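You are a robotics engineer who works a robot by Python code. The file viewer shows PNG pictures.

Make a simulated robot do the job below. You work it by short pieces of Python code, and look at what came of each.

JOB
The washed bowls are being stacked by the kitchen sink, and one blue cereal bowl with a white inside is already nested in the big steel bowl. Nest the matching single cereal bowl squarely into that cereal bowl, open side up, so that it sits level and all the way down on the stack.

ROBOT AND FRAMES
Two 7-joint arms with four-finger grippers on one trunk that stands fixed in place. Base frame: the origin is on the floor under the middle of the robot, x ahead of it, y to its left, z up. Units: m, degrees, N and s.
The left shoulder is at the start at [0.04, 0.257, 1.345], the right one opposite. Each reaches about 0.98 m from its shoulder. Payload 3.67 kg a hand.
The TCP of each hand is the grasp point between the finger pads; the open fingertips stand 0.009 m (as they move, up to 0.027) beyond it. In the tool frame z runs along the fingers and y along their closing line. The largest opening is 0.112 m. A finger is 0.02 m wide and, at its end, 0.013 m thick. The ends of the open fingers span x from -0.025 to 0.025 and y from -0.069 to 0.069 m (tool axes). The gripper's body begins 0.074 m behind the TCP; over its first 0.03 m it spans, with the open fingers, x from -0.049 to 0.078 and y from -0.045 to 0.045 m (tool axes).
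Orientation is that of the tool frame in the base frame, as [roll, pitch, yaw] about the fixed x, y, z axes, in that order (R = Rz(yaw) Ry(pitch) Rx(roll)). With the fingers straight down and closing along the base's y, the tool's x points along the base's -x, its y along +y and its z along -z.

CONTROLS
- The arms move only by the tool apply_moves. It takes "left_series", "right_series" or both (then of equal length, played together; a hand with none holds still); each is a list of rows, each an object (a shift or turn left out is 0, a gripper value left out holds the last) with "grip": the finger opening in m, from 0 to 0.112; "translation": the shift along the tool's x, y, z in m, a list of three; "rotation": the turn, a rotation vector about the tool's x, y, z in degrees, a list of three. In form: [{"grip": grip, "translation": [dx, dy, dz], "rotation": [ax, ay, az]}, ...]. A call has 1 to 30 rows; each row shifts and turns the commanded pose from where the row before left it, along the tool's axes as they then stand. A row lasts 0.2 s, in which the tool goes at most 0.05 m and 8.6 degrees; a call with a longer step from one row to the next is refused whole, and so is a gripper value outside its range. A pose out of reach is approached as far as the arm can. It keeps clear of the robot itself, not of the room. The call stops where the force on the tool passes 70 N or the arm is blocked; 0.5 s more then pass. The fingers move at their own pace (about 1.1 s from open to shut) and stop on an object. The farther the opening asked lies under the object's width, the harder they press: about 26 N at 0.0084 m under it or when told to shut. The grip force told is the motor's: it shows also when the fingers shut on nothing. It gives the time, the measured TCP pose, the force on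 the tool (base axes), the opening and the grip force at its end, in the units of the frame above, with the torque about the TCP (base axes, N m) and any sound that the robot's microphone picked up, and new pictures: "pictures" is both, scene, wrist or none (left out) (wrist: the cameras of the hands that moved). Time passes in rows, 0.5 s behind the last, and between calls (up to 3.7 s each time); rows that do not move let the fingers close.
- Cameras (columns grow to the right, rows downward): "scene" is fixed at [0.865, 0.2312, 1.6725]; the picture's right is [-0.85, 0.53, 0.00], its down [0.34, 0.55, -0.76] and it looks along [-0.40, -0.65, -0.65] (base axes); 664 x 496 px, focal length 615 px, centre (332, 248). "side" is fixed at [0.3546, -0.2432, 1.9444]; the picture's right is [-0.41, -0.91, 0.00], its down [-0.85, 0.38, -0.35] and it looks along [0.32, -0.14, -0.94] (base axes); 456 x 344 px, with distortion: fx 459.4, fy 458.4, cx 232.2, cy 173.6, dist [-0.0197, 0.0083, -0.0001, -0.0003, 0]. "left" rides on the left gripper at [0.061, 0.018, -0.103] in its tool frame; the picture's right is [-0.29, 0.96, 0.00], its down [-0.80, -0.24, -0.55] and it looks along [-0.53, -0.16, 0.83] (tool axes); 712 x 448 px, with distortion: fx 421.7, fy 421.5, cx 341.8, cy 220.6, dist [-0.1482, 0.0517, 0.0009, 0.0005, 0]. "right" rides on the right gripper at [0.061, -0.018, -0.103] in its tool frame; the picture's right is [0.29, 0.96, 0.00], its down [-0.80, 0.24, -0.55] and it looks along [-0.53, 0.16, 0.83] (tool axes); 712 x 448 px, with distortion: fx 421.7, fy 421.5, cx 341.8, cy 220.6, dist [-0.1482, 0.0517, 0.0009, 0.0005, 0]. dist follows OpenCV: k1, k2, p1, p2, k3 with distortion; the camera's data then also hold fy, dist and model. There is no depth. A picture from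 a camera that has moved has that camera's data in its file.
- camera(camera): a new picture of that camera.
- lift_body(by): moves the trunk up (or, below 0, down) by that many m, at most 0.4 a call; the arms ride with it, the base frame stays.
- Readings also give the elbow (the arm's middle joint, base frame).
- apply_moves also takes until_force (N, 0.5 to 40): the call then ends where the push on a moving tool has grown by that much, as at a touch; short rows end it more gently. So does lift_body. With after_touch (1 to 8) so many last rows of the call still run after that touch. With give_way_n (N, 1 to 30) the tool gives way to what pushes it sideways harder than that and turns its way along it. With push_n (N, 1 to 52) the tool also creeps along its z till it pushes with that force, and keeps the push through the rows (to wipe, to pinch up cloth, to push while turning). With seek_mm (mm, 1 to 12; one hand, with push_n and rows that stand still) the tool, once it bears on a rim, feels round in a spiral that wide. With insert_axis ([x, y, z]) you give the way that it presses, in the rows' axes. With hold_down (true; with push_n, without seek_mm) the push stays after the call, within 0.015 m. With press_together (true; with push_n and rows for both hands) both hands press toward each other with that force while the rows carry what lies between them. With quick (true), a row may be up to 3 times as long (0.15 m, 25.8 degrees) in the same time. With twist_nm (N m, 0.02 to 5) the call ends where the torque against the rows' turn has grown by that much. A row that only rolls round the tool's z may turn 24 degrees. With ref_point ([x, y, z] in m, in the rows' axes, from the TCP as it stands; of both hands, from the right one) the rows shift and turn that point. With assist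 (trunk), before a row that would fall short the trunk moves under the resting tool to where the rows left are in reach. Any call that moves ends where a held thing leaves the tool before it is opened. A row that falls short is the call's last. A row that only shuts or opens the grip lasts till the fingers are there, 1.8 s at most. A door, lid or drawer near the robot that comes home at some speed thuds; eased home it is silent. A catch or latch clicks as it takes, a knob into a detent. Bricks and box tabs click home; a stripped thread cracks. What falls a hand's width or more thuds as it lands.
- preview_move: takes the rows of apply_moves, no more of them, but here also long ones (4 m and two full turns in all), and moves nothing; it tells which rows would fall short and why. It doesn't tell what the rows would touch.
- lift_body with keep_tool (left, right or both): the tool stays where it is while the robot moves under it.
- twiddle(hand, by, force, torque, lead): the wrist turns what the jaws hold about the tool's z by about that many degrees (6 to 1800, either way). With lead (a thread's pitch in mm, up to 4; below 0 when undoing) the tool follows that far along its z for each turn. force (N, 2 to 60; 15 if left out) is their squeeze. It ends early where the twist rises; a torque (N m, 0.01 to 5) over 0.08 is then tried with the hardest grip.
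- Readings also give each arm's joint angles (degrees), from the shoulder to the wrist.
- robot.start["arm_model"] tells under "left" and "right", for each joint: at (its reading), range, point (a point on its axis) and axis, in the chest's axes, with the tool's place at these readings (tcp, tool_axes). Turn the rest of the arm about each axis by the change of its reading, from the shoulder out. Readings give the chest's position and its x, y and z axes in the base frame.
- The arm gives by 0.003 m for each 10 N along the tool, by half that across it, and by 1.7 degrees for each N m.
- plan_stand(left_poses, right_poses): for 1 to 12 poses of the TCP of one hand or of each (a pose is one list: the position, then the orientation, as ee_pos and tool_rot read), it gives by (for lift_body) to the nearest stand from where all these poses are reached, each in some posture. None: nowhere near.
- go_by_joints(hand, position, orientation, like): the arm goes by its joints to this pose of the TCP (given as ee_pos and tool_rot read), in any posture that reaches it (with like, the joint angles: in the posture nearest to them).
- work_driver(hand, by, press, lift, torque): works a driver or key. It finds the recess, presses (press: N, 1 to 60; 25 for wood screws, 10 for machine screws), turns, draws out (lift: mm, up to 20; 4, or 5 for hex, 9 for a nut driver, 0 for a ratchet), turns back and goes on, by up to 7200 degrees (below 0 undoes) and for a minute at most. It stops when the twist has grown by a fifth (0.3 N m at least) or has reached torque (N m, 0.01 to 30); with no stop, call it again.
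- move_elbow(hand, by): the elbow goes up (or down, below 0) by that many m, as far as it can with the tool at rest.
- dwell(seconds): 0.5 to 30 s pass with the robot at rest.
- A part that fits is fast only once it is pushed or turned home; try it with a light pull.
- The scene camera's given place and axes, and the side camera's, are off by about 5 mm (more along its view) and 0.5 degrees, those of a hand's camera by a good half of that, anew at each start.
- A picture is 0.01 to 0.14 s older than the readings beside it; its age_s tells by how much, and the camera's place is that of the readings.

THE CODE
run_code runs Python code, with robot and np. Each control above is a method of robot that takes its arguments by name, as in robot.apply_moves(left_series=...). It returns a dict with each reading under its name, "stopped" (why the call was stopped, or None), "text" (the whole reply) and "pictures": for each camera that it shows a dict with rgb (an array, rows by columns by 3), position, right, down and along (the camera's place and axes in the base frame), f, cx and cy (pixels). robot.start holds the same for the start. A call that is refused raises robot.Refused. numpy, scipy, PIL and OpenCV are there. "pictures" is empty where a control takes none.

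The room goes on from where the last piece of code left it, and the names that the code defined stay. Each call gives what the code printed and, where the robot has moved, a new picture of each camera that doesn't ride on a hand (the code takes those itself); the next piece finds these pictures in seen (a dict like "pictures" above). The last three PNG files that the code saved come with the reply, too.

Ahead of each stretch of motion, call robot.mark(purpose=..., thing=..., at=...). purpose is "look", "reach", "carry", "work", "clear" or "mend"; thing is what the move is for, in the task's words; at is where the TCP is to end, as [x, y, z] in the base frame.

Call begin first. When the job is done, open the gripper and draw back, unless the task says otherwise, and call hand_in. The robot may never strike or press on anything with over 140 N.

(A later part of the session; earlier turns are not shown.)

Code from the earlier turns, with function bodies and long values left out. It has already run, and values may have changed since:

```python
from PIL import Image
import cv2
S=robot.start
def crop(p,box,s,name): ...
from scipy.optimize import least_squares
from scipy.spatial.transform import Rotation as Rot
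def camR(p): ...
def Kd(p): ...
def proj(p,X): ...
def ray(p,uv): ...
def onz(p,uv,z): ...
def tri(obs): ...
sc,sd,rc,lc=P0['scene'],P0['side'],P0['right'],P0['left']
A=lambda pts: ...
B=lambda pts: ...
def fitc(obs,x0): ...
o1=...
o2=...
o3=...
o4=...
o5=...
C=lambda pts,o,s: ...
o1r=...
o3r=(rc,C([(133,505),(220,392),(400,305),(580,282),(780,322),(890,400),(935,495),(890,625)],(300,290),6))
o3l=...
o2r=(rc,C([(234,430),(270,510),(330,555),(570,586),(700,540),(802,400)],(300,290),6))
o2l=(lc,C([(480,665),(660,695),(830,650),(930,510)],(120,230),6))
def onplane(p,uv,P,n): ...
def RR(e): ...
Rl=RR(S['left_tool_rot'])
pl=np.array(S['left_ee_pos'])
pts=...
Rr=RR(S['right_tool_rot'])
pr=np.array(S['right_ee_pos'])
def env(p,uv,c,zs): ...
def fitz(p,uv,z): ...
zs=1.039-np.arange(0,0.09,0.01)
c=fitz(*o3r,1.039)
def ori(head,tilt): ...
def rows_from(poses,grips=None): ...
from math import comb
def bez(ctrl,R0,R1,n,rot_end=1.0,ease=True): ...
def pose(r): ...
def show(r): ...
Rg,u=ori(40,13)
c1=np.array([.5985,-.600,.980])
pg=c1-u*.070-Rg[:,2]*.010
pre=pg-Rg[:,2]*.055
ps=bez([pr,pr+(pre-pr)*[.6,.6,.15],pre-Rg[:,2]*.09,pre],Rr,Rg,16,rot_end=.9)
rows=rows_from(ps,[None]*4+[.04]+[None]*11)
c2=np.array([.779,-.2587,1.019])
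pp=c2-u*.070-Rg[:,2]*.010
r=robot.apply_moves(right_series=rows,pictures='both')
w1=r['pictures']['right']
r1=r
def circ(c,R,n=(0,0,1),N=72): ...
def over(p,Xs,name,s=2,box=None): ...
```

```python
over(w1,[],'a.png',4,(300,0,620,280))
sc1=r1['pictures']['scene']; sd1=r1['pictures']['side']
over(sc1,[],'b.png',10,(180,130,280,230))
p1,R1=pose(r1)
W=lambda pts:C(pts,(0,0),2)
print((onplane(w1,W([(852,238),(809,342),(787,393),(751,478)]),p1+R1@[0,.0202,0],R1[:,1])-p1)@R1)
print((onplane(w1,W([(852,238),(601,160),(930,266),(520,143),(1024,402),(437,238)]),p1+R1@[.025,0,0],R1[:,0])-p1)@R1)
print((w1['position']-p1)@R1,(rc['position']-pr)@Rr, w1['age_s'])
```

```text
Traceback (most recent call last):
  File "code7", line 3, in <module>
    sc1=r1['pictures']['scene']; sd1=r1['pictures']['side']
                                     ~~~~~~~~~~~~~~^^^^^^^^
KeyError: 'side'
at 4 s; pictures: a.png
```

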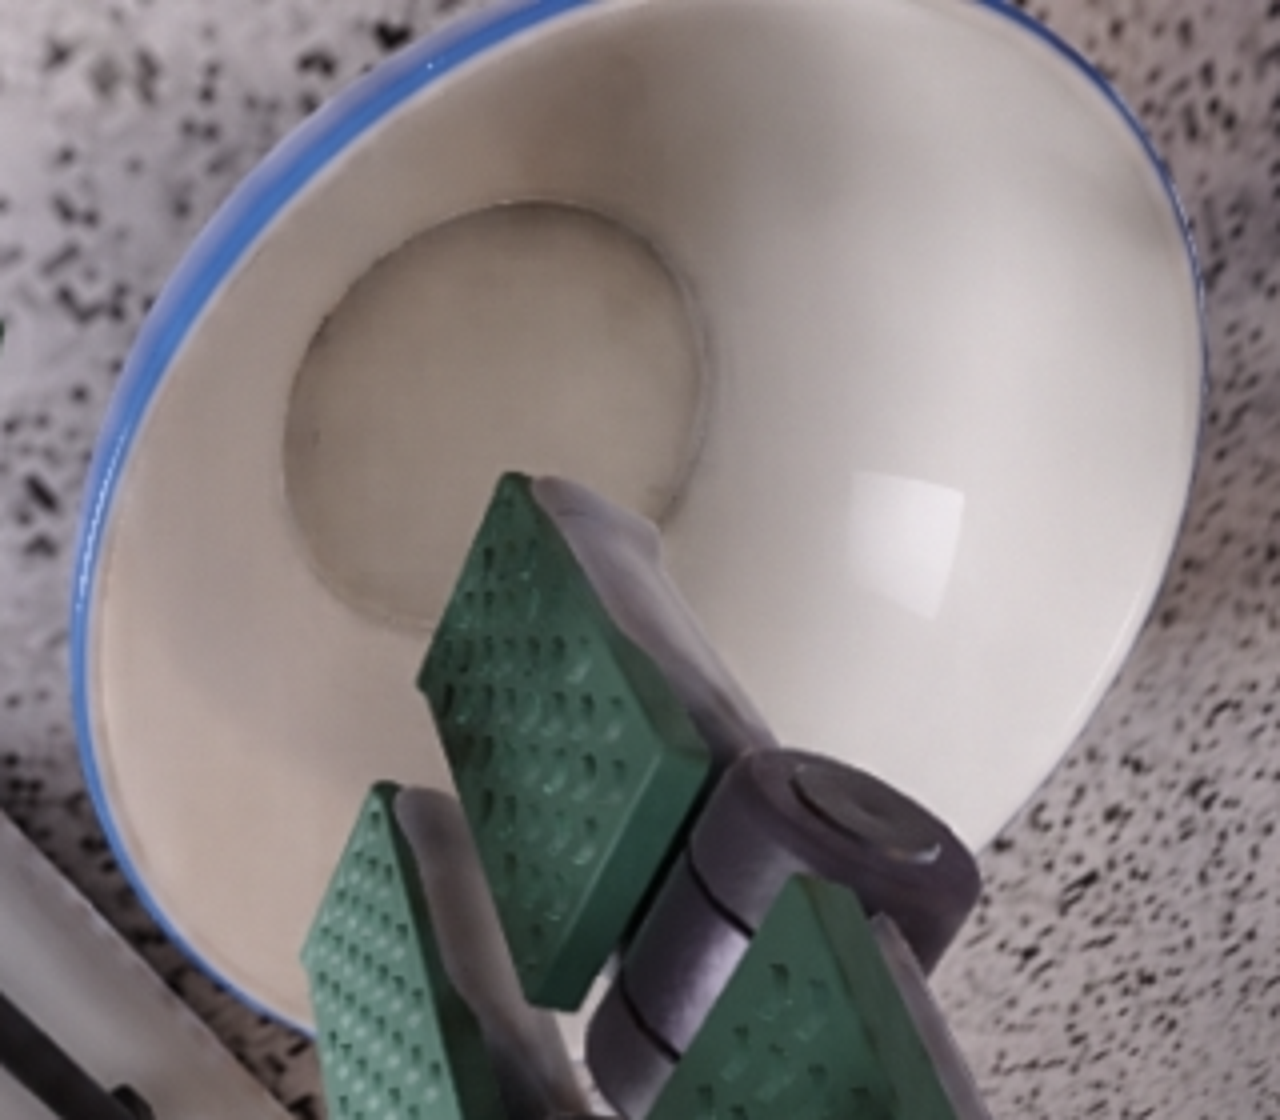

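```python
sc1=r1['pictures']['scene']
p1,R1=pose(r1)
W=lambda pts:C(pts,(0,0),2)
print((onplane(w1,W([(852,238),(809,342),(787,393),(751,478)]),p1+R1@[0,.0202,0],R1[:,1])-p1)@R1)
print((onplane(w1,W([(852,238),(601,160),(930,266),(520,143),(1024,402),(437,238)]),p1+R1@[.025,0,0],R1[:,0])-p1)@R1)
print((w1['position']-p1)@R1,(rc['position']-pr)@Rr, w1['age_s'])
tips=lambda p,R,w,z:np.array([p+R@[x,y,z] for x in(-.025,.025) for y in(-w/2,w/2)])
over(sc1,[tips(p1,R1,.04,.027),circ(c1,.074)],'b.png',10,(170,150,270,260))
def adj(p,d):
    q=dict(p); M=camR(p); q['position']=p['position']+M.T@d[:3]
    M2=Rot.from_rotvec(d[3:]).as_matrix()@M; q['right'],q['down'],q['along']=M2; return q
def cres(p,uv,c,R,n=(0,0,1)):
    Q=proj(p,circ(c,R,n,720)); out=[]
    for q in uv:
        i=np.argmin(((Q-q)**2).sum(1)); t=Q[(i+1)%720]-Q[i-1]; t/=np.linalg.norm(t); d=q-Q[i]; out.append(t[0]*d[1]-t[1]*d[0])
    return np.array(out)
V=lambda pts:C(pts,(300,0),4)
rimw=V([(70,640),(85,760),(150,890),(230,985),(305,1036),(1000,835),(1100,700),(1180,540),(1209,350),(1170,170),(1100,65),(1020,3)])
botw=V([(284,450),(320,322),(410,235),(530,200),(640,235),(705,350),(665,520),(400,622),(315,565)])
padW=W([(852,238),(809,342),(787,393),(751,478),(601,160)])
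padR=np.array([(163,61),(159,126),(155,160),(153,214),(545,173),(513,221),(497,250),(472,291)],float)
def F(x):
    ds,dd,dr,dl=x[0:6],x[6:12],x[12:18],x[18:24]
    a,b,s=x[24:27],x[27:30],x[30:33]; R,Rs,rb,dep,z0,z1=x[33:39]
    SC,SD,RC,W1,LC=adj(sc,ds),adj(sd,dd),adj(rc,dr),adj(w1,dr),adj(lc,dl)
    dz=np.array([0,0,dep])
    res=[cres(SC,o1[0][1],a,R),cres(SD,o1[1][1],a,R),cres(RC,o1r[1][5:],a,R),cres(RC,o1r[1][:5],a,R-.002),cres(W1,rimw,a,R),
     cres(W1,botw,a-dz,rb),cres(SC,o5[0][1],a-dz,rb),cres(SD,o5[1][1],a-dz,rb),
     cres(SC,o2[0][1],b,R),cres(SD,o2[1][1],b,R),cres(RC,o2r[1],b,R),cres(LC,o2l[1],b,R),cres(SC,o4[0][1],b-dz,rb),cres(SD,o4[1][1],b-dz,rb),
     cres(SC,o3[0][1],s,Rs),cres(SD,o3[1][1],s,Rs),cres(RC,o3r[1],s,Rs),cres(LC,o3l[1],s,Rs),
     (proj(W1,[p1+R1@v for v in [(.025,.0202,z1),(.005,.0202,z1),(-.005,.0202,z1),(-.025,.0202,z1),(.025,-.0202,z1)]])-padW).ravel()/2,
     (proj(RC,[pr+Rr@(xx,yy,z0) for yy in(-.056,.056) for xx in(.025,.005,-.005,-.025)])-padR).ravel()/2.5]
    sg=np.r_[[.004]*3,[.007]*3]
    res+=[ds/sg,dd/sg,dr/sg/.6,dl/sg/.6,[(z0-.008)/.003,(z1-.026)/.003]]
    return np.concatenate(res)
x0=np.r_[np.zeros(24),c1,.779,-.2587,1.0,.779,-.2587,1.039,.074,.1,.034,.059,.008,.026]
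sol=least_squares(F,x0,x_scale=.003,diff_step=None); X=sol.x
print(X[:24].reshape(4,6),X[24:33].reshape(3,3),X[33:],np.sqrt((sol.fun**2).mean()),sep='\n')
```

```text
[[ 0.0264  0.0202  0.0183]
 [ 0.0081  0.0202  0.0182]
 [-0.0021  0.0202  0.0185]
 [-0.0205  0.0202  0.0186]]
[[ 0.025   0.0217  0.0232]
 [ 0.025  -0.019   0.0252]
 [ 0.025   0.0348  0.0213]
 [ 0.025  -0.0311  0.0224]
 [ 0.025   0.0358 -0.0201]
 [ 0.025  -0.0328 -0.0196]]
[ 0.0611 -0.0166 -0.1032] [ 0.0598 -0.0189 -0.1042] 0.021
[[-0.0014  0.0021 -0.0034 -0.0004 -0.0025 -0.0033]
 [-0.0004 -0.0007  0.003  -0.0002 -0.0006 -0.0017]
 [-0.001  -0.0004  0.001  -0.0048 -0.0046  0.0018]
 [-0.0013 -0.0006 -0.0005 -0.0016  0.0007 -0.0019]]
[[ 0.5963 -0.5995  0.9788]
 [ 0.779  -0.259   0.9975]
 [ 0.7786 -0.2592  1.0369]]
[0.0739 0.1003 0.0337 0.0577 0.0065 0.0253]
0.6927437030578302
at 4 s; pictures: b.png
```

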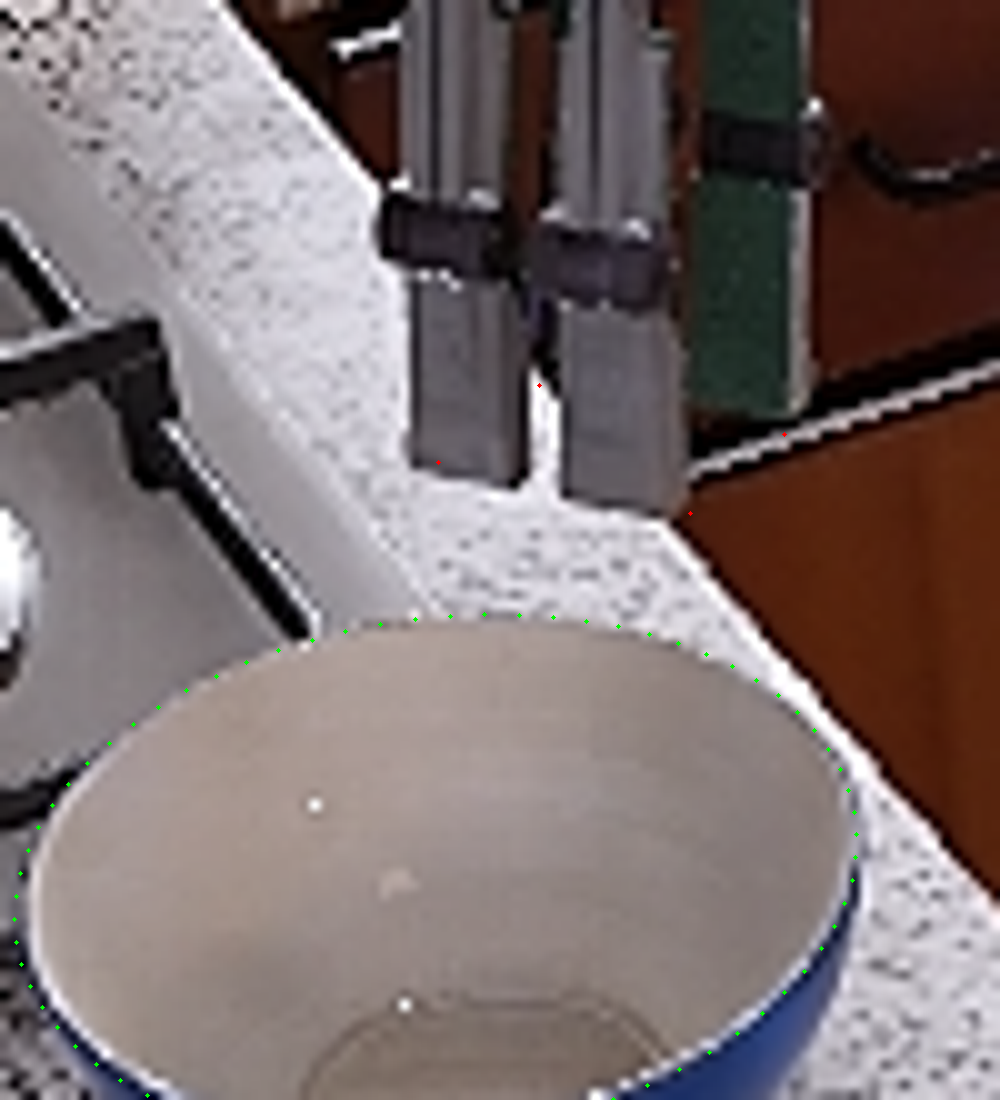

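```python
c1=X[24:27].copy(); cb=X[27:30].copy(); cs=X[30:33].copy()
pg=c1-u*.0698-Rg[:,2]*.010
robot.mark(purpose='reach',thing='single cereal bowl',at=pg.tolist())
cur=(pre+p1)/2
ps=bez([cur,pg],Rg,Rg,6)
rows=rows_from(ps,[.028]+[None]*5)+[{'grip':0.0}]
r=robot.apply_moves(right_series=rows,pictures='both'); show(r); print(pg)
r2=r; w2=adj(r['pictures']['right'],X[12:18])
over(w2,[circ(c1,.0739),circ(c1-[0,0,.0577],.0337)],'a.png')
over(adj(r['pictures']['scene'],X[:6]),[circ(c1,.0739)],'b.png',8,(160,170,270,290))
```

```text
{'stopped': None, 't': 6.3, 'right_ee_pos': [0.5408, -0.6447, 0.9914], 'right_tool_rot': [166.6, -0.3, 129.9], 'right_ft_force': [0.4, 1.5, 1.3], 'right_moment': [0.31, -0.15, 0.08], 'right_gripper_width': 0.0087, 'right_grip_force': 25.3, 'right_joint angles': [26.7, 75.9, -32.2, 74.9, 89.4, -73.3, 40.5], 'right_elbow': [0.1093, -0.5911, 1.2638]}
[ 0.5411 -0.6458  0.9885]
at 6 s; pictures: scene, side, a.png, b.png
```

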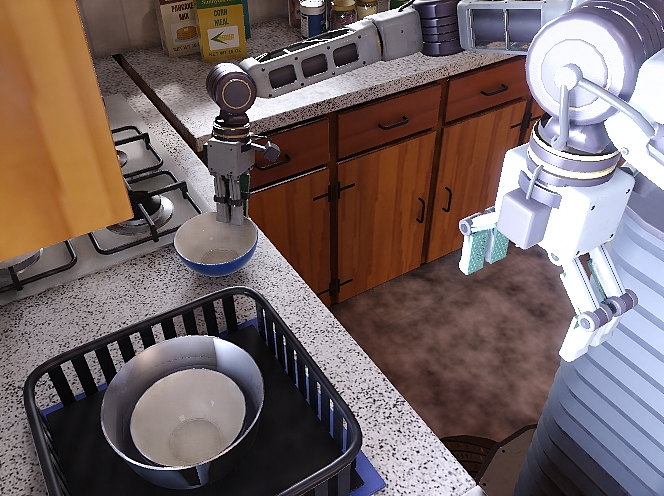

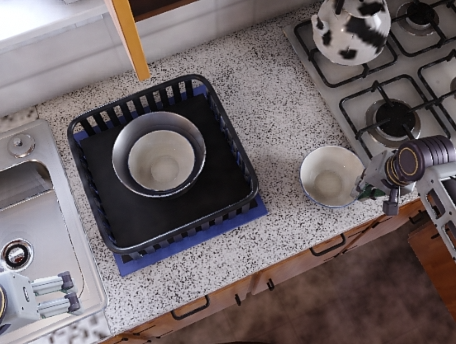

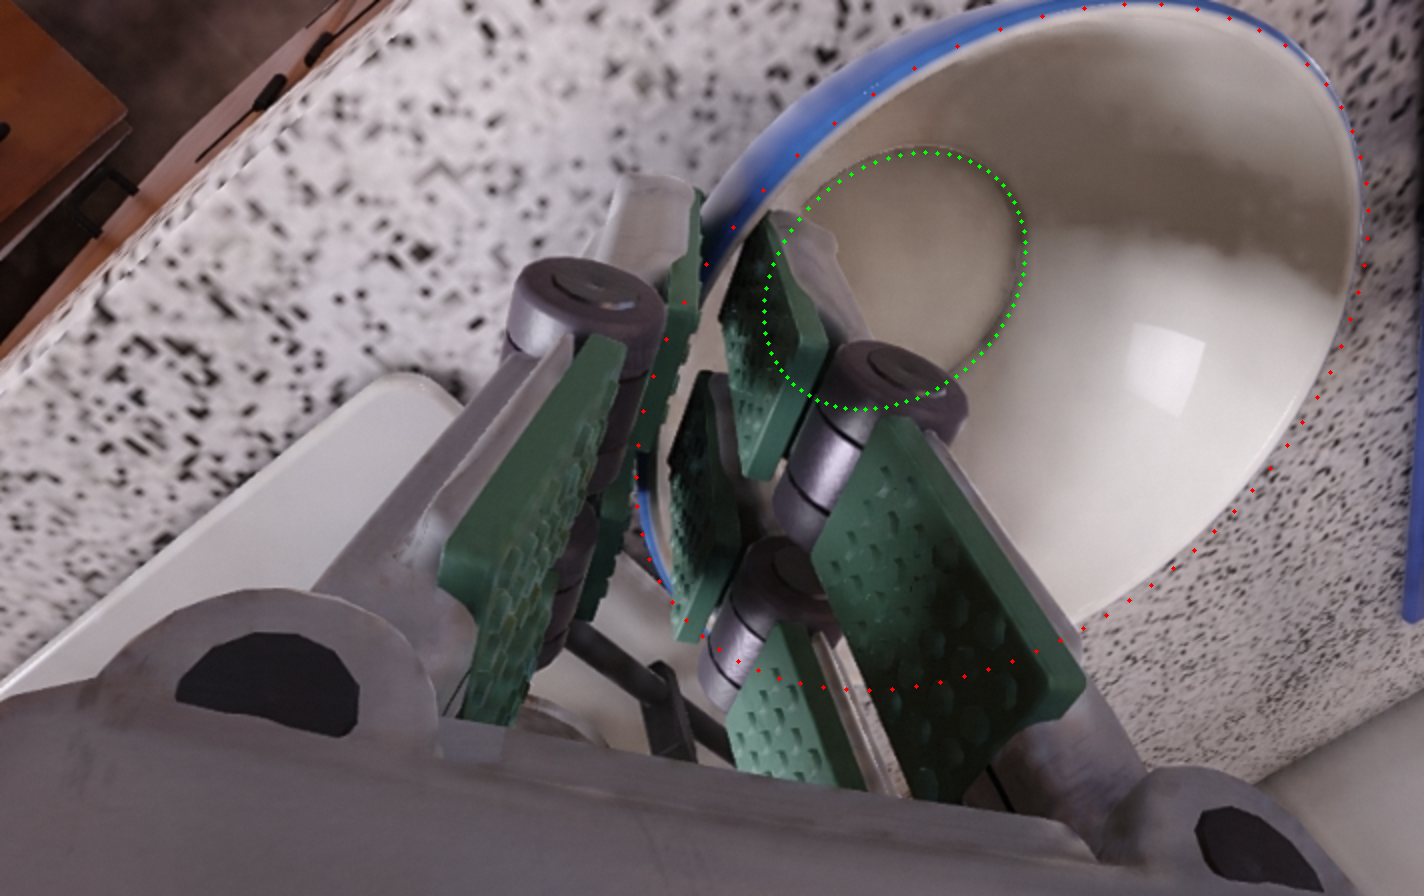

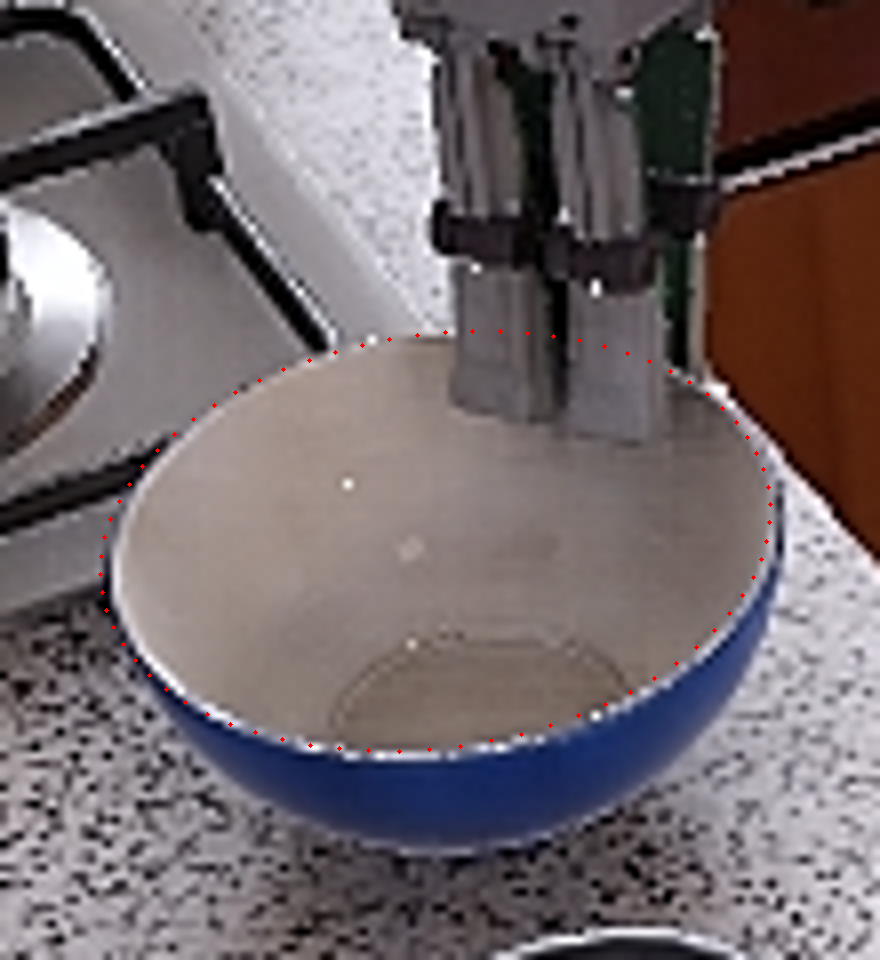

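```python
pp=cb+[0,0,.018]-u*.0698-Rg[:,2]*.010
robot.mark(purpose='carry',thing='single cereal bowl',at=pp.tolist())
cur=pg+[0,0,.001]
ps=bez([cur,cur+[0,0,.04]],Rg,Rg,5)
r=robot.apply_moves(right_series=rows_from(ps),pictures='both'); show(r); cur=ps[-1][0]; print(cur)
r3=r; w3=adj(r['pictures']['right'],X[12:18]); s3=adj(r['pictures']['scene'],X[:6])
over(w3,[circ(c1+[0,0,.04],.0739),circ(c1-[0,0,.0577-.04],.0337)],'a.png')
over(s3,[circ(c1+[0,0,.04],.0739)],'b.png',8,(160,150,270,270))
```

```text
{'stopped': None, 't': 7.5, 'right_ee_pos': [0.5407, -0.6451, 1.0292], 'right_tool_rot': [167.1, 0.1, 129.8], 'right_ft_force': [-0.9, -0.4, -0.5], 'right_moment': [-0.01, -0.02, 0.0], 'right_gripper_width': 0.0112, 'right_grip_force': 0.1, 'right_joint angles': [28.1, 78.4, -30.8, 77.5, 89.9, -76.5, 42.1], 'right_elbow': [0.1071, -0.597, 1.2809]}
[ 0.5411 -0.6458  1.0295]
at 8 s; pictures: scene, side, a.png, b.png
```

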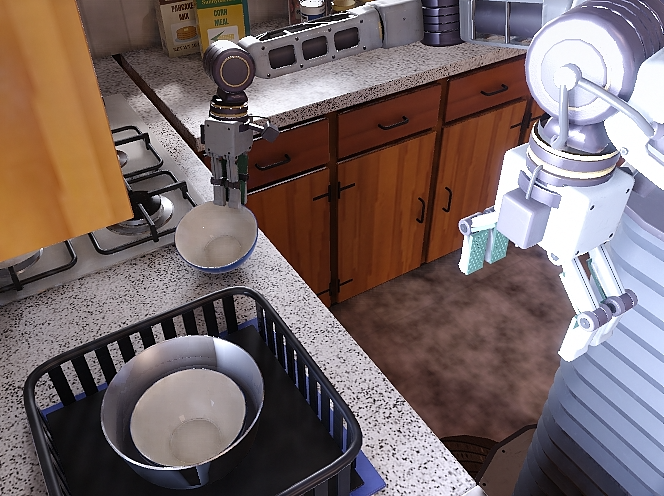

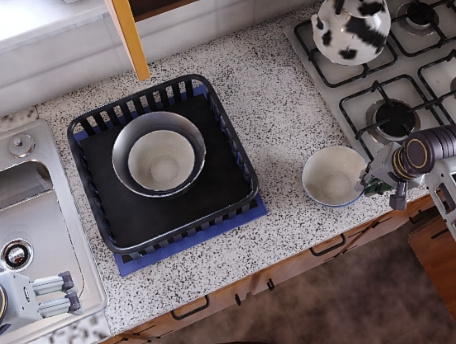

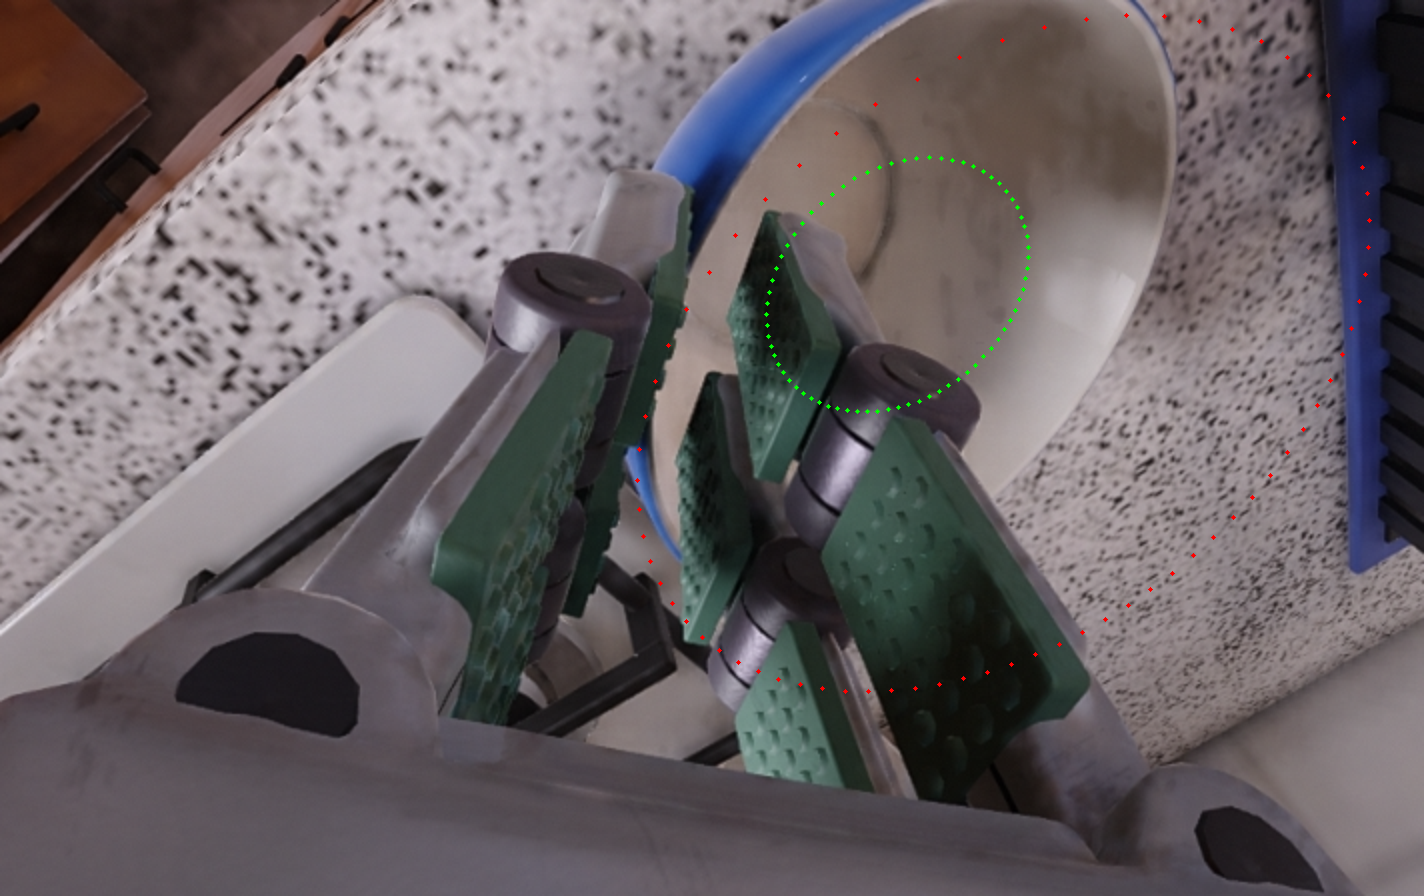

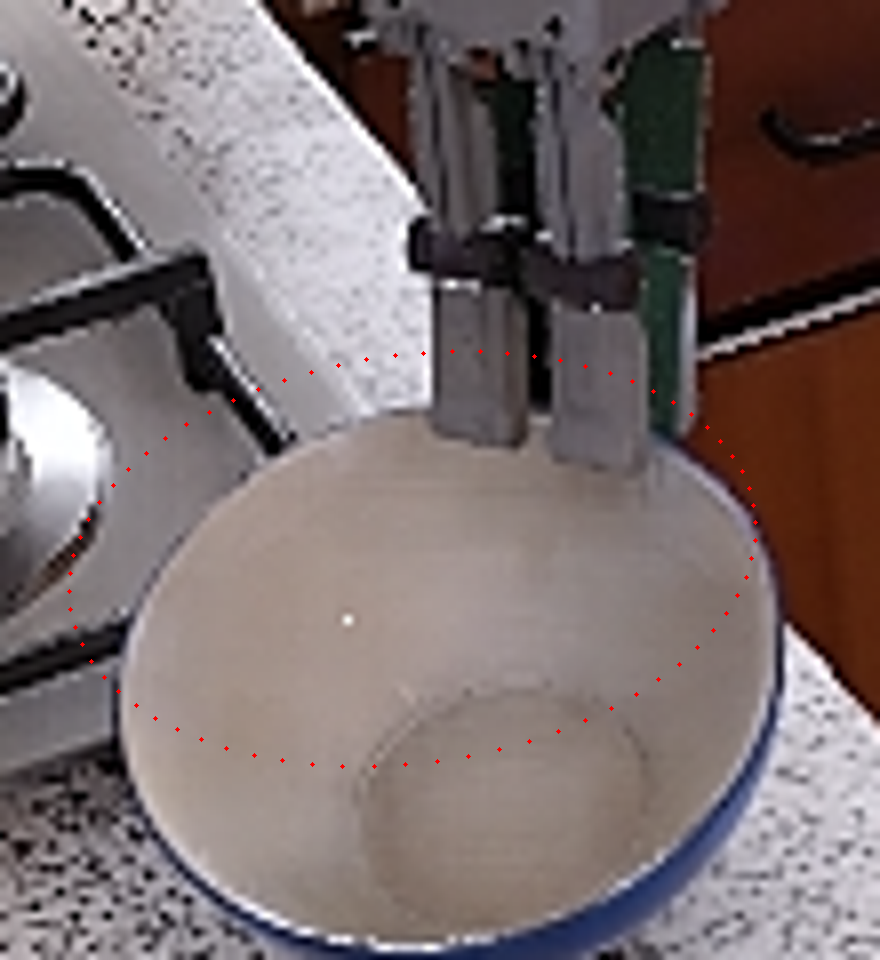

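```python
print(r3['text'])
r=robot.dwell(seconds=0.5); show(r); print(r['text']); r4=r
w4=adj(robot.camera(camera='right')['pictures']['right'],X[12:18]); s4=adj(robot.camera(camera='scene')['pictures']['scene'],X[:6])
over(w4,[circ(c1,.0739),circ(c1-[0,0,.0577],.0337)],'a.png')
over(s4,[circ(c1,.0739)],'b.png',8,(160,170,270,290))
```

```text
t: 7.5
left_ee_pos: [0.5082, -0.0059, 1.2837]
left_tool_rot: [180.0, -0.1, 180.0]
left_ft_force: [0.5, -0.5, 0.8]
left_moment: [0.0, 0.01, 0.0]
left_gripper_width: 0.1119
left_grip_force: 0.1
left_joint angles: [91.4, 20.5, -70.1, 95.5, 93.4, -110.1, 75.9]
left_elbow: [0.379, 0.3492, 1.3664]
right_ee_pos: [0.5407, -0.6451, 1.0292]
right_tool_rot: [167.1, 0.1, 129.8]
right_ft_force: [-0.9, -0.4, -0.5]
right_moment: [-0.01, -0.02, 0.0]
right_gripper_width: 0.0112
right_grip_force: 0.1
right_joint angles: [28.1, 78.4, -30.8, 77.5, 89.9, -76.5, 42.1]
right_elbow: [0.1071, -0.597, 1.2809]
right joints allow a turn about the tool's z of: [130.0, -210.0]
trunk travel left (down, up): [-0.465, 0.049]
chest position: [0.0048, -0.0031, 1.3493]
chest axes: [[1.0, -0.0001, -0.004], [0.0001, 1.0, 0.0022], [0.004, -0.0022, 1.0]]
{'stopped': None, 't': 8.6, 'right_ee_pos': [0.5412, -0.6447, 1.0288], 'right_tool_rot': [167.0, 0.0, 129.8], 'right_ft_force': [0.3, 0.4, -0.6], 'right_mean force': [-0.33, 0.18, -0.37], 'right_moment': [-0.03, 0.02, 0.03], 'right_gripper_width': 0.0, 'right_grip_force': 19.1, 'right_joint angles': [28.1, 78.3, -30.8, 77.4, 90.0, -76.5, 42.1], 'right_elbow': [0.104, -0.5965, 1.2813]}
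t: 8.6
left_ee_pos: [0.5087, -0.0058, 1.2834]
left_tool_rot: [180.0, -0.2, 180.0]
left_ft_force: [-0.7, 0.4, -0.1]
left_mean force: [0.28, -0.01, 0.36]
left_moment: [-0.05, -0.03, 0.03]
left_gripper_width: 0.1119
left_grip_force: 0.0
left_joint angles: [91.4, 20.5, -70.1, 95.5, 93.4, -110.1, 75.9]
left_elbow: [0.379, 0.3492, 1.3664]
right_ee_pos: [0.5412, -0.6447, 1.0288]
right_tool_rot: [167.0, 0.0, 129.8]
right_ft_force: [0.3, 0.4, -0.6]
right_mean force: [-0.33, 0.18, -0.37]
right_moment: [-0.03, 0.02, 0.03]
right_gripper_width: 0.0
right_grip_force: 19.1
right_joint angles: [28.1, 78.3, -30.8, 77.4, 90.0, -76.5, 42.1]
right_elbow: [0.104, -0.5965, 1.2813]
trunk travel left (down, up): [-0.465, 0.049]
chest position: [0.0053, -0.0031, 1.3492]
chest axes: [[1.0, 0.0001, -0.0043], [-0.0001, 1.0, 0.0022], [0.0043, -0.0022, 1.0]]
at 9 s; pictures: scene, side, a.png, b.png
```

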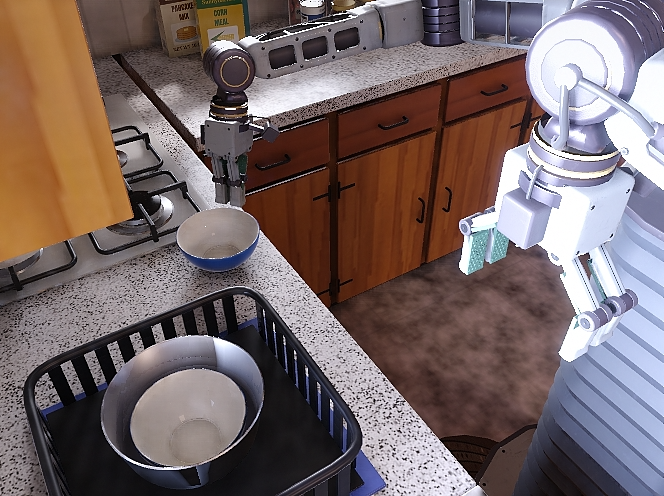

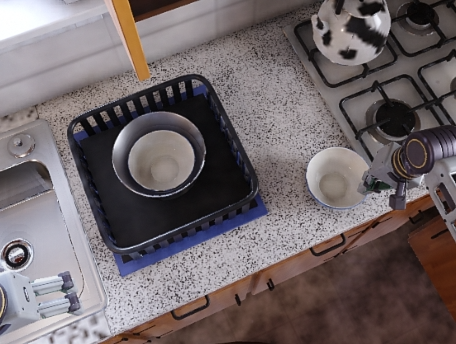

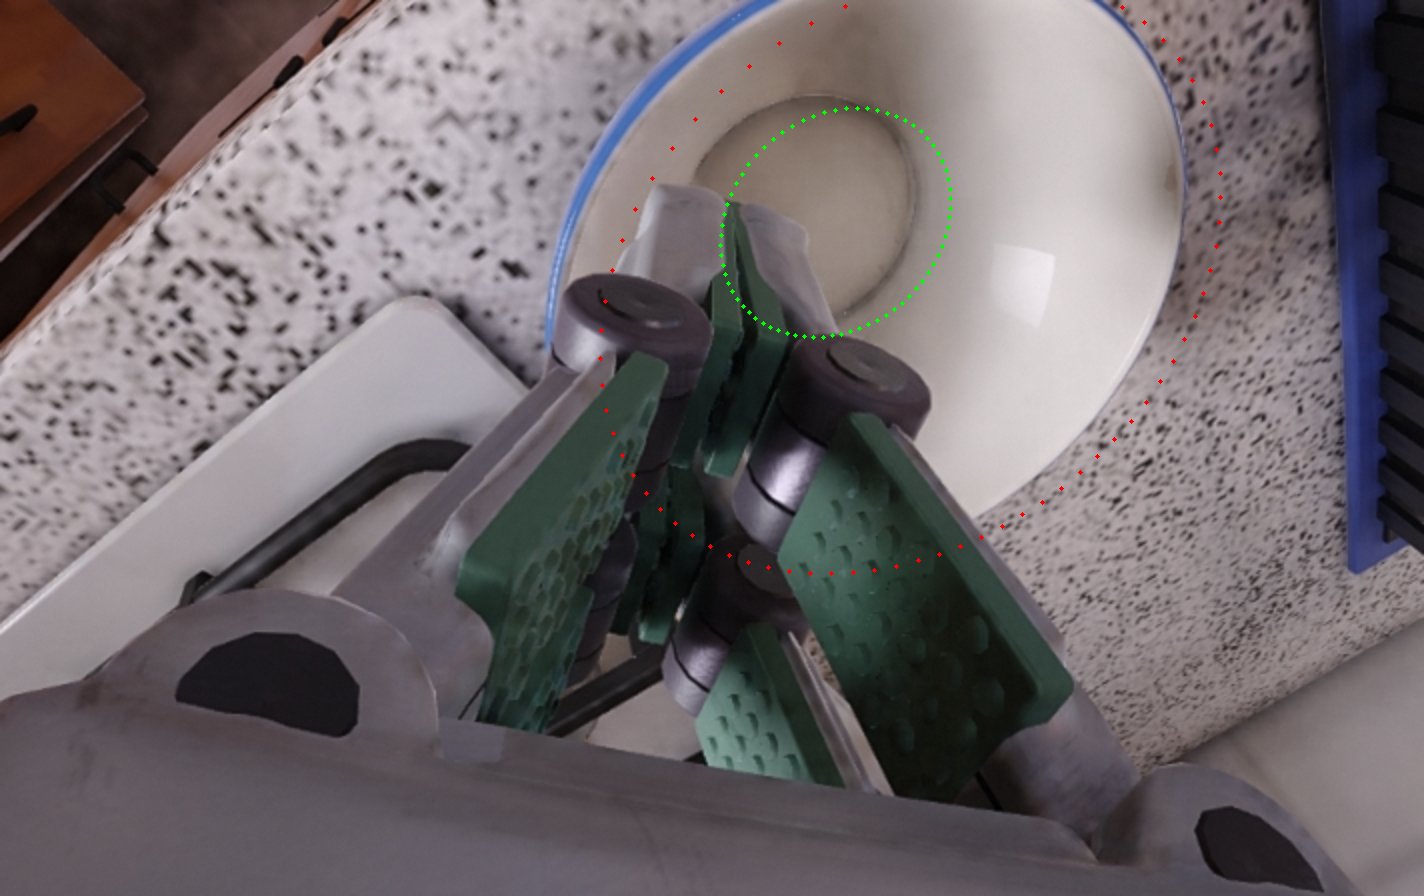

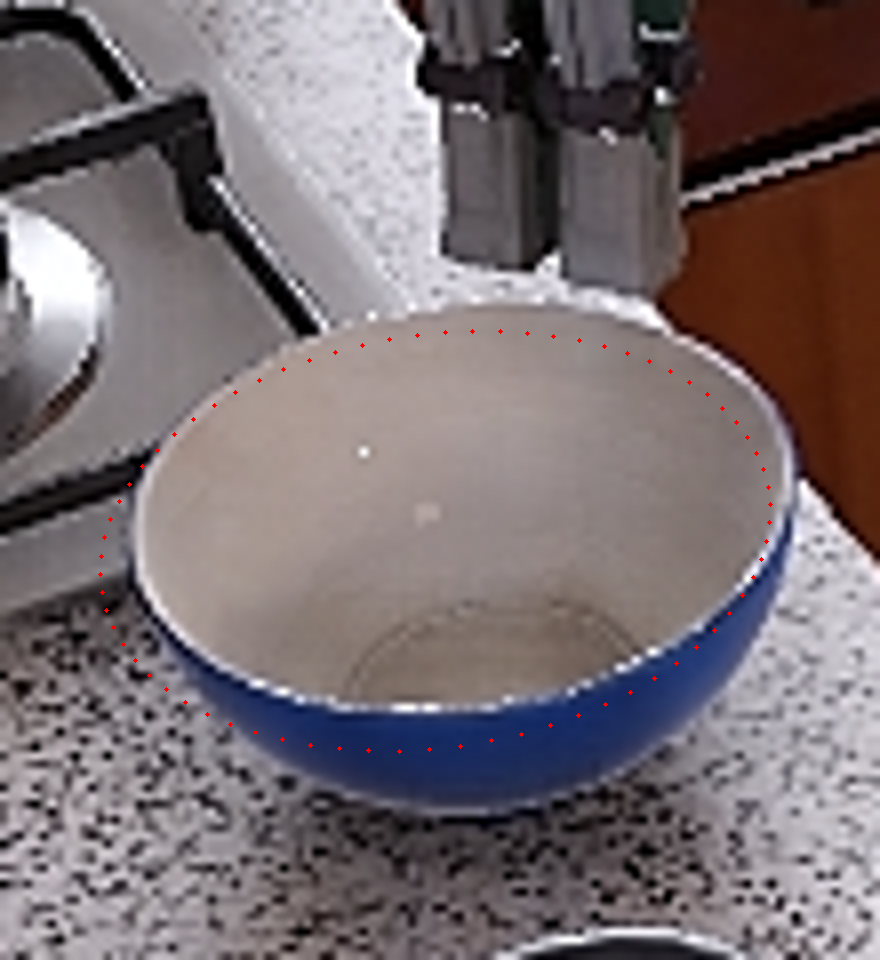

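```python
def fitb(obs,c0,free=True):
    def nn(x): 
        n=np.array([x[3],x[4],1.]) if free else np.array([0,0,1.]); return n/np.linalg.norm(n)
    def f(x):
        n=nn(x)
        return np.concatenate([cres(p,uv,x[:3]-n*d,R,n) for p,uv,R,d in obs]+[x[3:]*1e-3])
    s=least_squares(f,np.r_[c0,0,0],x_scale=[.01]*3+[.1]*2); n=nn(s.x)
    print('centre',s.x[:3],'n',n,'tilt',round(np.degrees(np.arccos(n[2])),1),'along u',round(np.degrees(np.arcsin(n@u)),1),'rms',round(np.sqrt((s.fun**2).mean()),2))
    return s.x[:3],n
RB,rb,dp=.0739,.0337,.0577
print('at pinch')
c,n=fitb([(w2,W([(1250,14),(1325,78),(1363,190),(1340,335),(1270,462),(1170,563),(1085,618),(637,490),(650,555)]),RB,0),
 (w2,W([(815,190),(920,146),(995,176),(1027,250),(1000,330),(960,372)]),rb,dp),
 (s3,C([(103,575),(160,445),(300,360),(420,336),(720,392),(783,510),(730,640),(590,728),(420,758),(200,718)],(160,170),8),RB,0)],c1)
p,R=pose(r2); uu=u-n*(u@n);uu/=np.linalg.norm(uu); print('rim in tool',(c-uu*RB-p)@R)
print('slipping',w3['age_s'],s3['age_s'])
c,n=fitb([(w3,W([(1140,3),(1172,65),(1178,150),(1150,280),(1090,392),(1000,495),(637,480),(660,535)]),RB,0),(w3,W([(720,210),(780,122),(850,57),(920,5)]),RB-.003,0),
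 (w3,W([(830,100),(875,125),(894,190),(868,270)]),rb,dp)],c1+[0,0,.02])
p,R=pose(r3); uu=u-n*(u@n);uu/=np.linalg.norm(uu); print('rim in tool',(c-uu*RB-p)@R,'foot rise',(c-n*.066+uu*.036)[2]-(c1[2]-.066))
fitb([(s3,C([(114,710),(165,560),(290,450),(410,410),(700,452),(782,620),(740,790),(600,910),(420,950),(200,895)],(160,150),8),RB,0),(s3,C([(358,820),(420,725),(540,690),(620,720),(650,790),(400,900)],(160,150),8),rb,dp)],c1+[0,0,.02])
print('now')
ob=[(w4,W([(546,320),(556,255),(1115,5),(1165,75),(1186,180),(1160,320),(1090,425),(985,512)]),RB,0),(w4,W([(580,230),(620,150),(690,70),(775,3)]),RB-.003,0),
 (w4,W([(697,170),(745,118),(820,94),(885,120),(916,190),(890,275),(845,315)]),rb,dp),
 (s4,C([(129,535),(185,415),(320,333),(500,301),(690,338),(796,475),(745,600),(600,688),(430,712),(230,675)],(160,170),8),RB,0)]
fitb(ob,c1); c1n,_=fitb(ob,c1,False)
```

```text
at pinch
centre [ 0.595  -0.5984  0.9774] n [-0.0146  0.0059  0.9999] tilt 0.9 along u -0.4 rms 0.97
rim in tool [ 0.0005 -0.0059  0.0136]
slipping 0.033 0.083
centre [ 0.5925 -0.5989  0.9865] n [0.1844 0.2239 0.957 ] tilt 16.9 along u 16.6 rms 0.71
rim in tool [ 0.0033 -0.0063  0.0208] foot rise 0.00024054396602635197
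centre [ 0.5982 -0.5814  0.9991] n [0.1995 0.2078 0.9576] tilt 16.7 along u 16.6 rms 0.44
now
centre [ 0.5869 -0.6057  0.9792] n [-0.0028  0.0183  0.9998] tilt 1.1 along u 0.6 rms 0.62
centre [ 0.5872 -0.6061  0.9787] n [0. 0. 1.] tilt 0.0 along u 0.0 rms 0.83
at 9 s; pictures: none, as the robot has not moved
```

```python
Rg,u=ori(40,17)
p4,R4=pose(r4)
pg=c1n-u*.0695-Rg[:,2]*.001
robot.mark(purpose='mend',thing='single cereal bowl',at=pg.tolist())
ps=bez([p4,pg-Rg[:,2]*.052,pg-Rg[:,2]*.04,pg],R4,Rg,10,rot_end=.6)
rows=rows_from(ps,[.032]+[None]*9)
r=robot.apply_moves(right_series=rows,pictures='both'); show(r); print(pg)
r5=r; w5=adj(r['pictures']['right'],X[12:18])
over(w5,[circ(c1n,.0739),circ(c1n-[0,0,.0577],.0337)],'a.png')
p,R=pose(r5); print('rim in tool',(c1n-u*RB-p)@R)
```

```text
{'stopped': None, 't': 11.4, 'right_ee_pos': [0.5333, -0.6522, 0.9807], 'right_tool_rot': [163.2, 0.0, 129.9], 'right_ft_force': [-0.1, -0.8, -0.9], 'right_moment': [-0.01, 0.0, 0.02], 'right_gripper_width': 0.032, 'right_grip_force': 0.2, 'right_joint angles': [21.8, 78.4, -31.0, 75.1, 95.1, -67.9, 37.2], 'right_elbow': [0.0984, -0.596, 1.2752]}
[ 0.5338 -0.651   0.9797]
rim in tool [ 0.0006 -0.0034  0.001 ]
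at 11 s; pictures: scene, side, a.png
```

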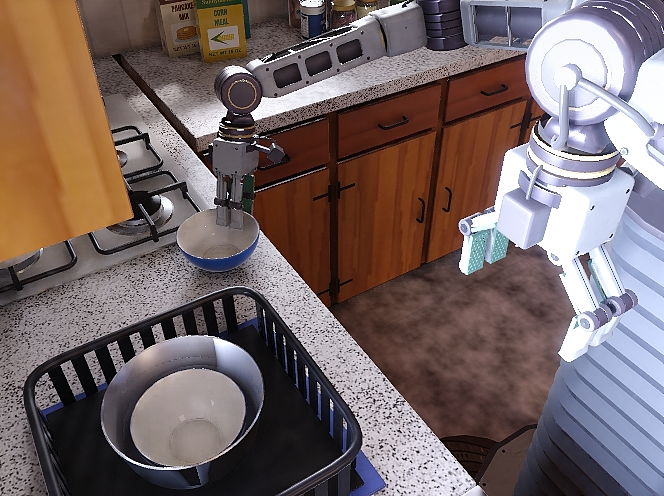

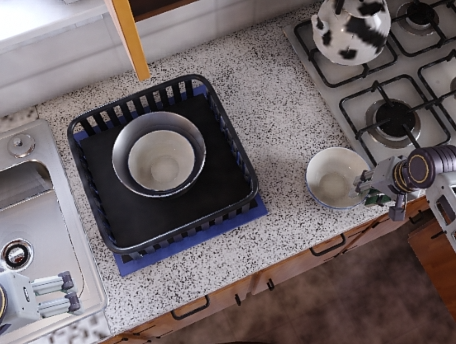

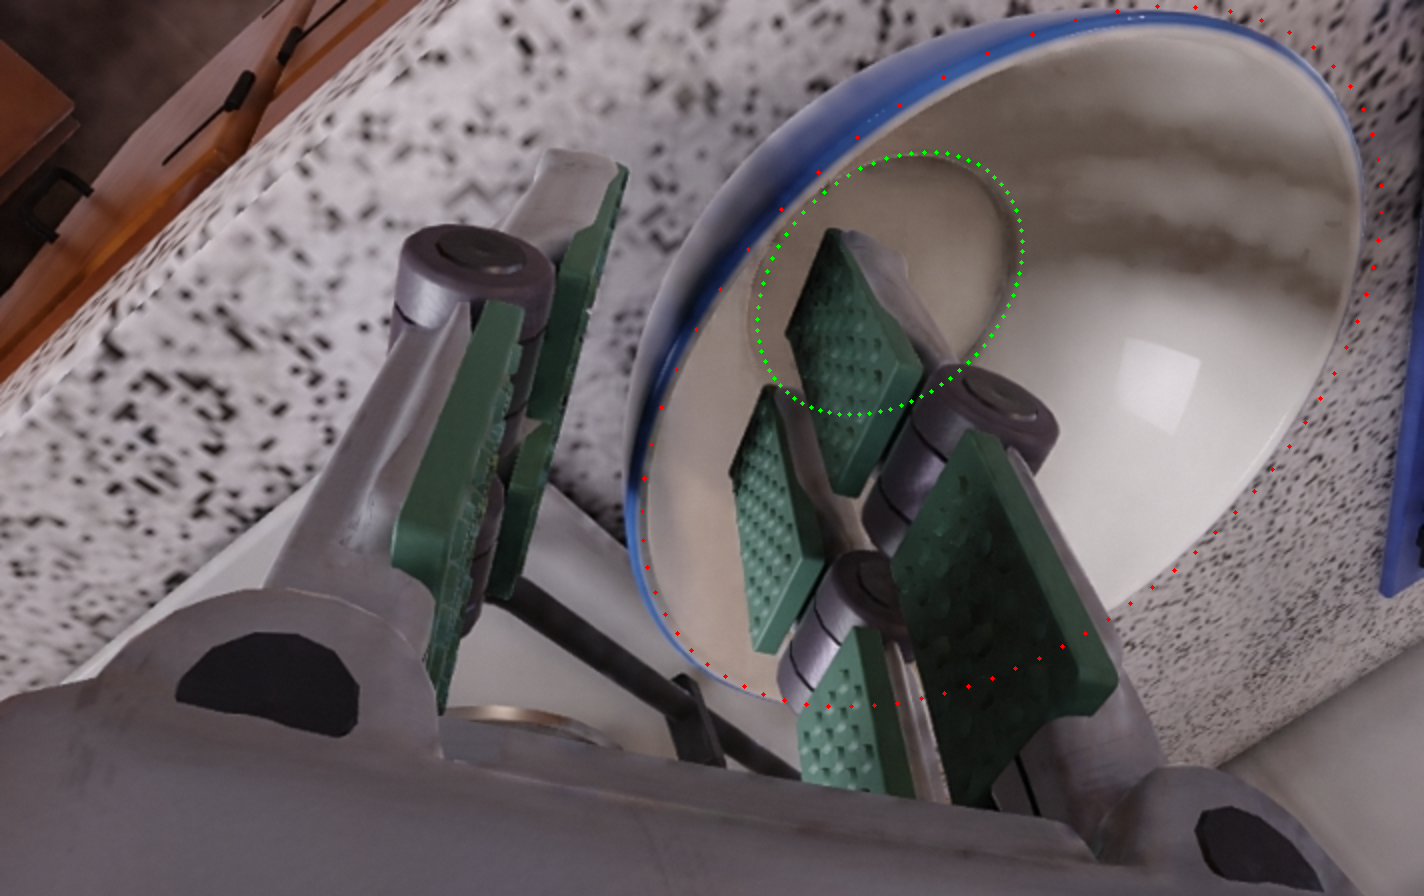

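```python
r=robot.apply_moves(right_series=[{'grip':0.0},{},{}],pictures='wrist'); show(r)
r6=r; w6=adj(r['pictures']['right'],X[12:18])
over(w6,[circ(c1n,.0739),circ(c1n-[0,0,.0577],.0337)],'a.png')
pp=cb+[0,0,.024]-u*.0695-Rg[:,2]*.001
if r['right_grip_force']>15 and r['right_gripper_width']>.004:
    robot.mark(purpose='carry',thing='single cereal bowl',at=pp.tolist())
    ps=bez([pg,pg+[0,0,.018]],Rg,Rg,5)
    r=robot.apply_moves(right_series=rows_from(ps)+[{},{}],pictures='both'); show(r); cur=ps[-1][0]
    r7=r; w7=adj(r['pictures']['right'],X[12:18]); s7=adj(r['pictures']['scene'],X[:6])
    over(w7,[circ(c1n+[0,0,.018],.0739),circ(c1n-[0,0,.0577-.018],.0337)],'b.png')
    over(s7,[circ(c1n+[0,0,.018],.0739)],'c.png',8,(160,160,270,280))
```

```text
{'stopped': None, 't': 12.5, 'right_ee_pos': [0.5331, -0.6523, 0.9804], 'right_tool_rot': [163.2, -0.3, 129.9], 'right_ft_force': [1.2, -1.0, -0.9], 'right_mean force': [0.12, -0.15, 0.07], 'right_moment': [0.11, 0.01, -0.04], 'right_gripper_width': 0.0152, 'right_grip_force': 26.4, 'right_joint angles': [21.9, 78.3, -31.0, 74.9, 95.2, -68.1, 37.2], 'right_elbow': [0.0968, -0.5969, 1.2726]}
{'stopped': None, 't': 14.0, 'right_ee_pos': [0.5327, -0.6519, 0.9986], 'right_tool_rot': [163.3, 0.1, 130.0], 'right_ft_force': [0.2, 0.2, -3.2], 'right_mean force': [-0.27, -0.07, -3.46], 'right_moment': [-0.16, 0.2, 0.01], 'right_gripper_width': 0.015, 'right_grip_force': 26.1, 'right_joint angles': [22.1, 79.9, -30.3, 76.3, 95.9, -69.1, 37.9], 'right_elbow': [0.093, -0.6028, 1.2823]}
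at 14 s; pictures: scene, side, a.png, b.png, c.png
```

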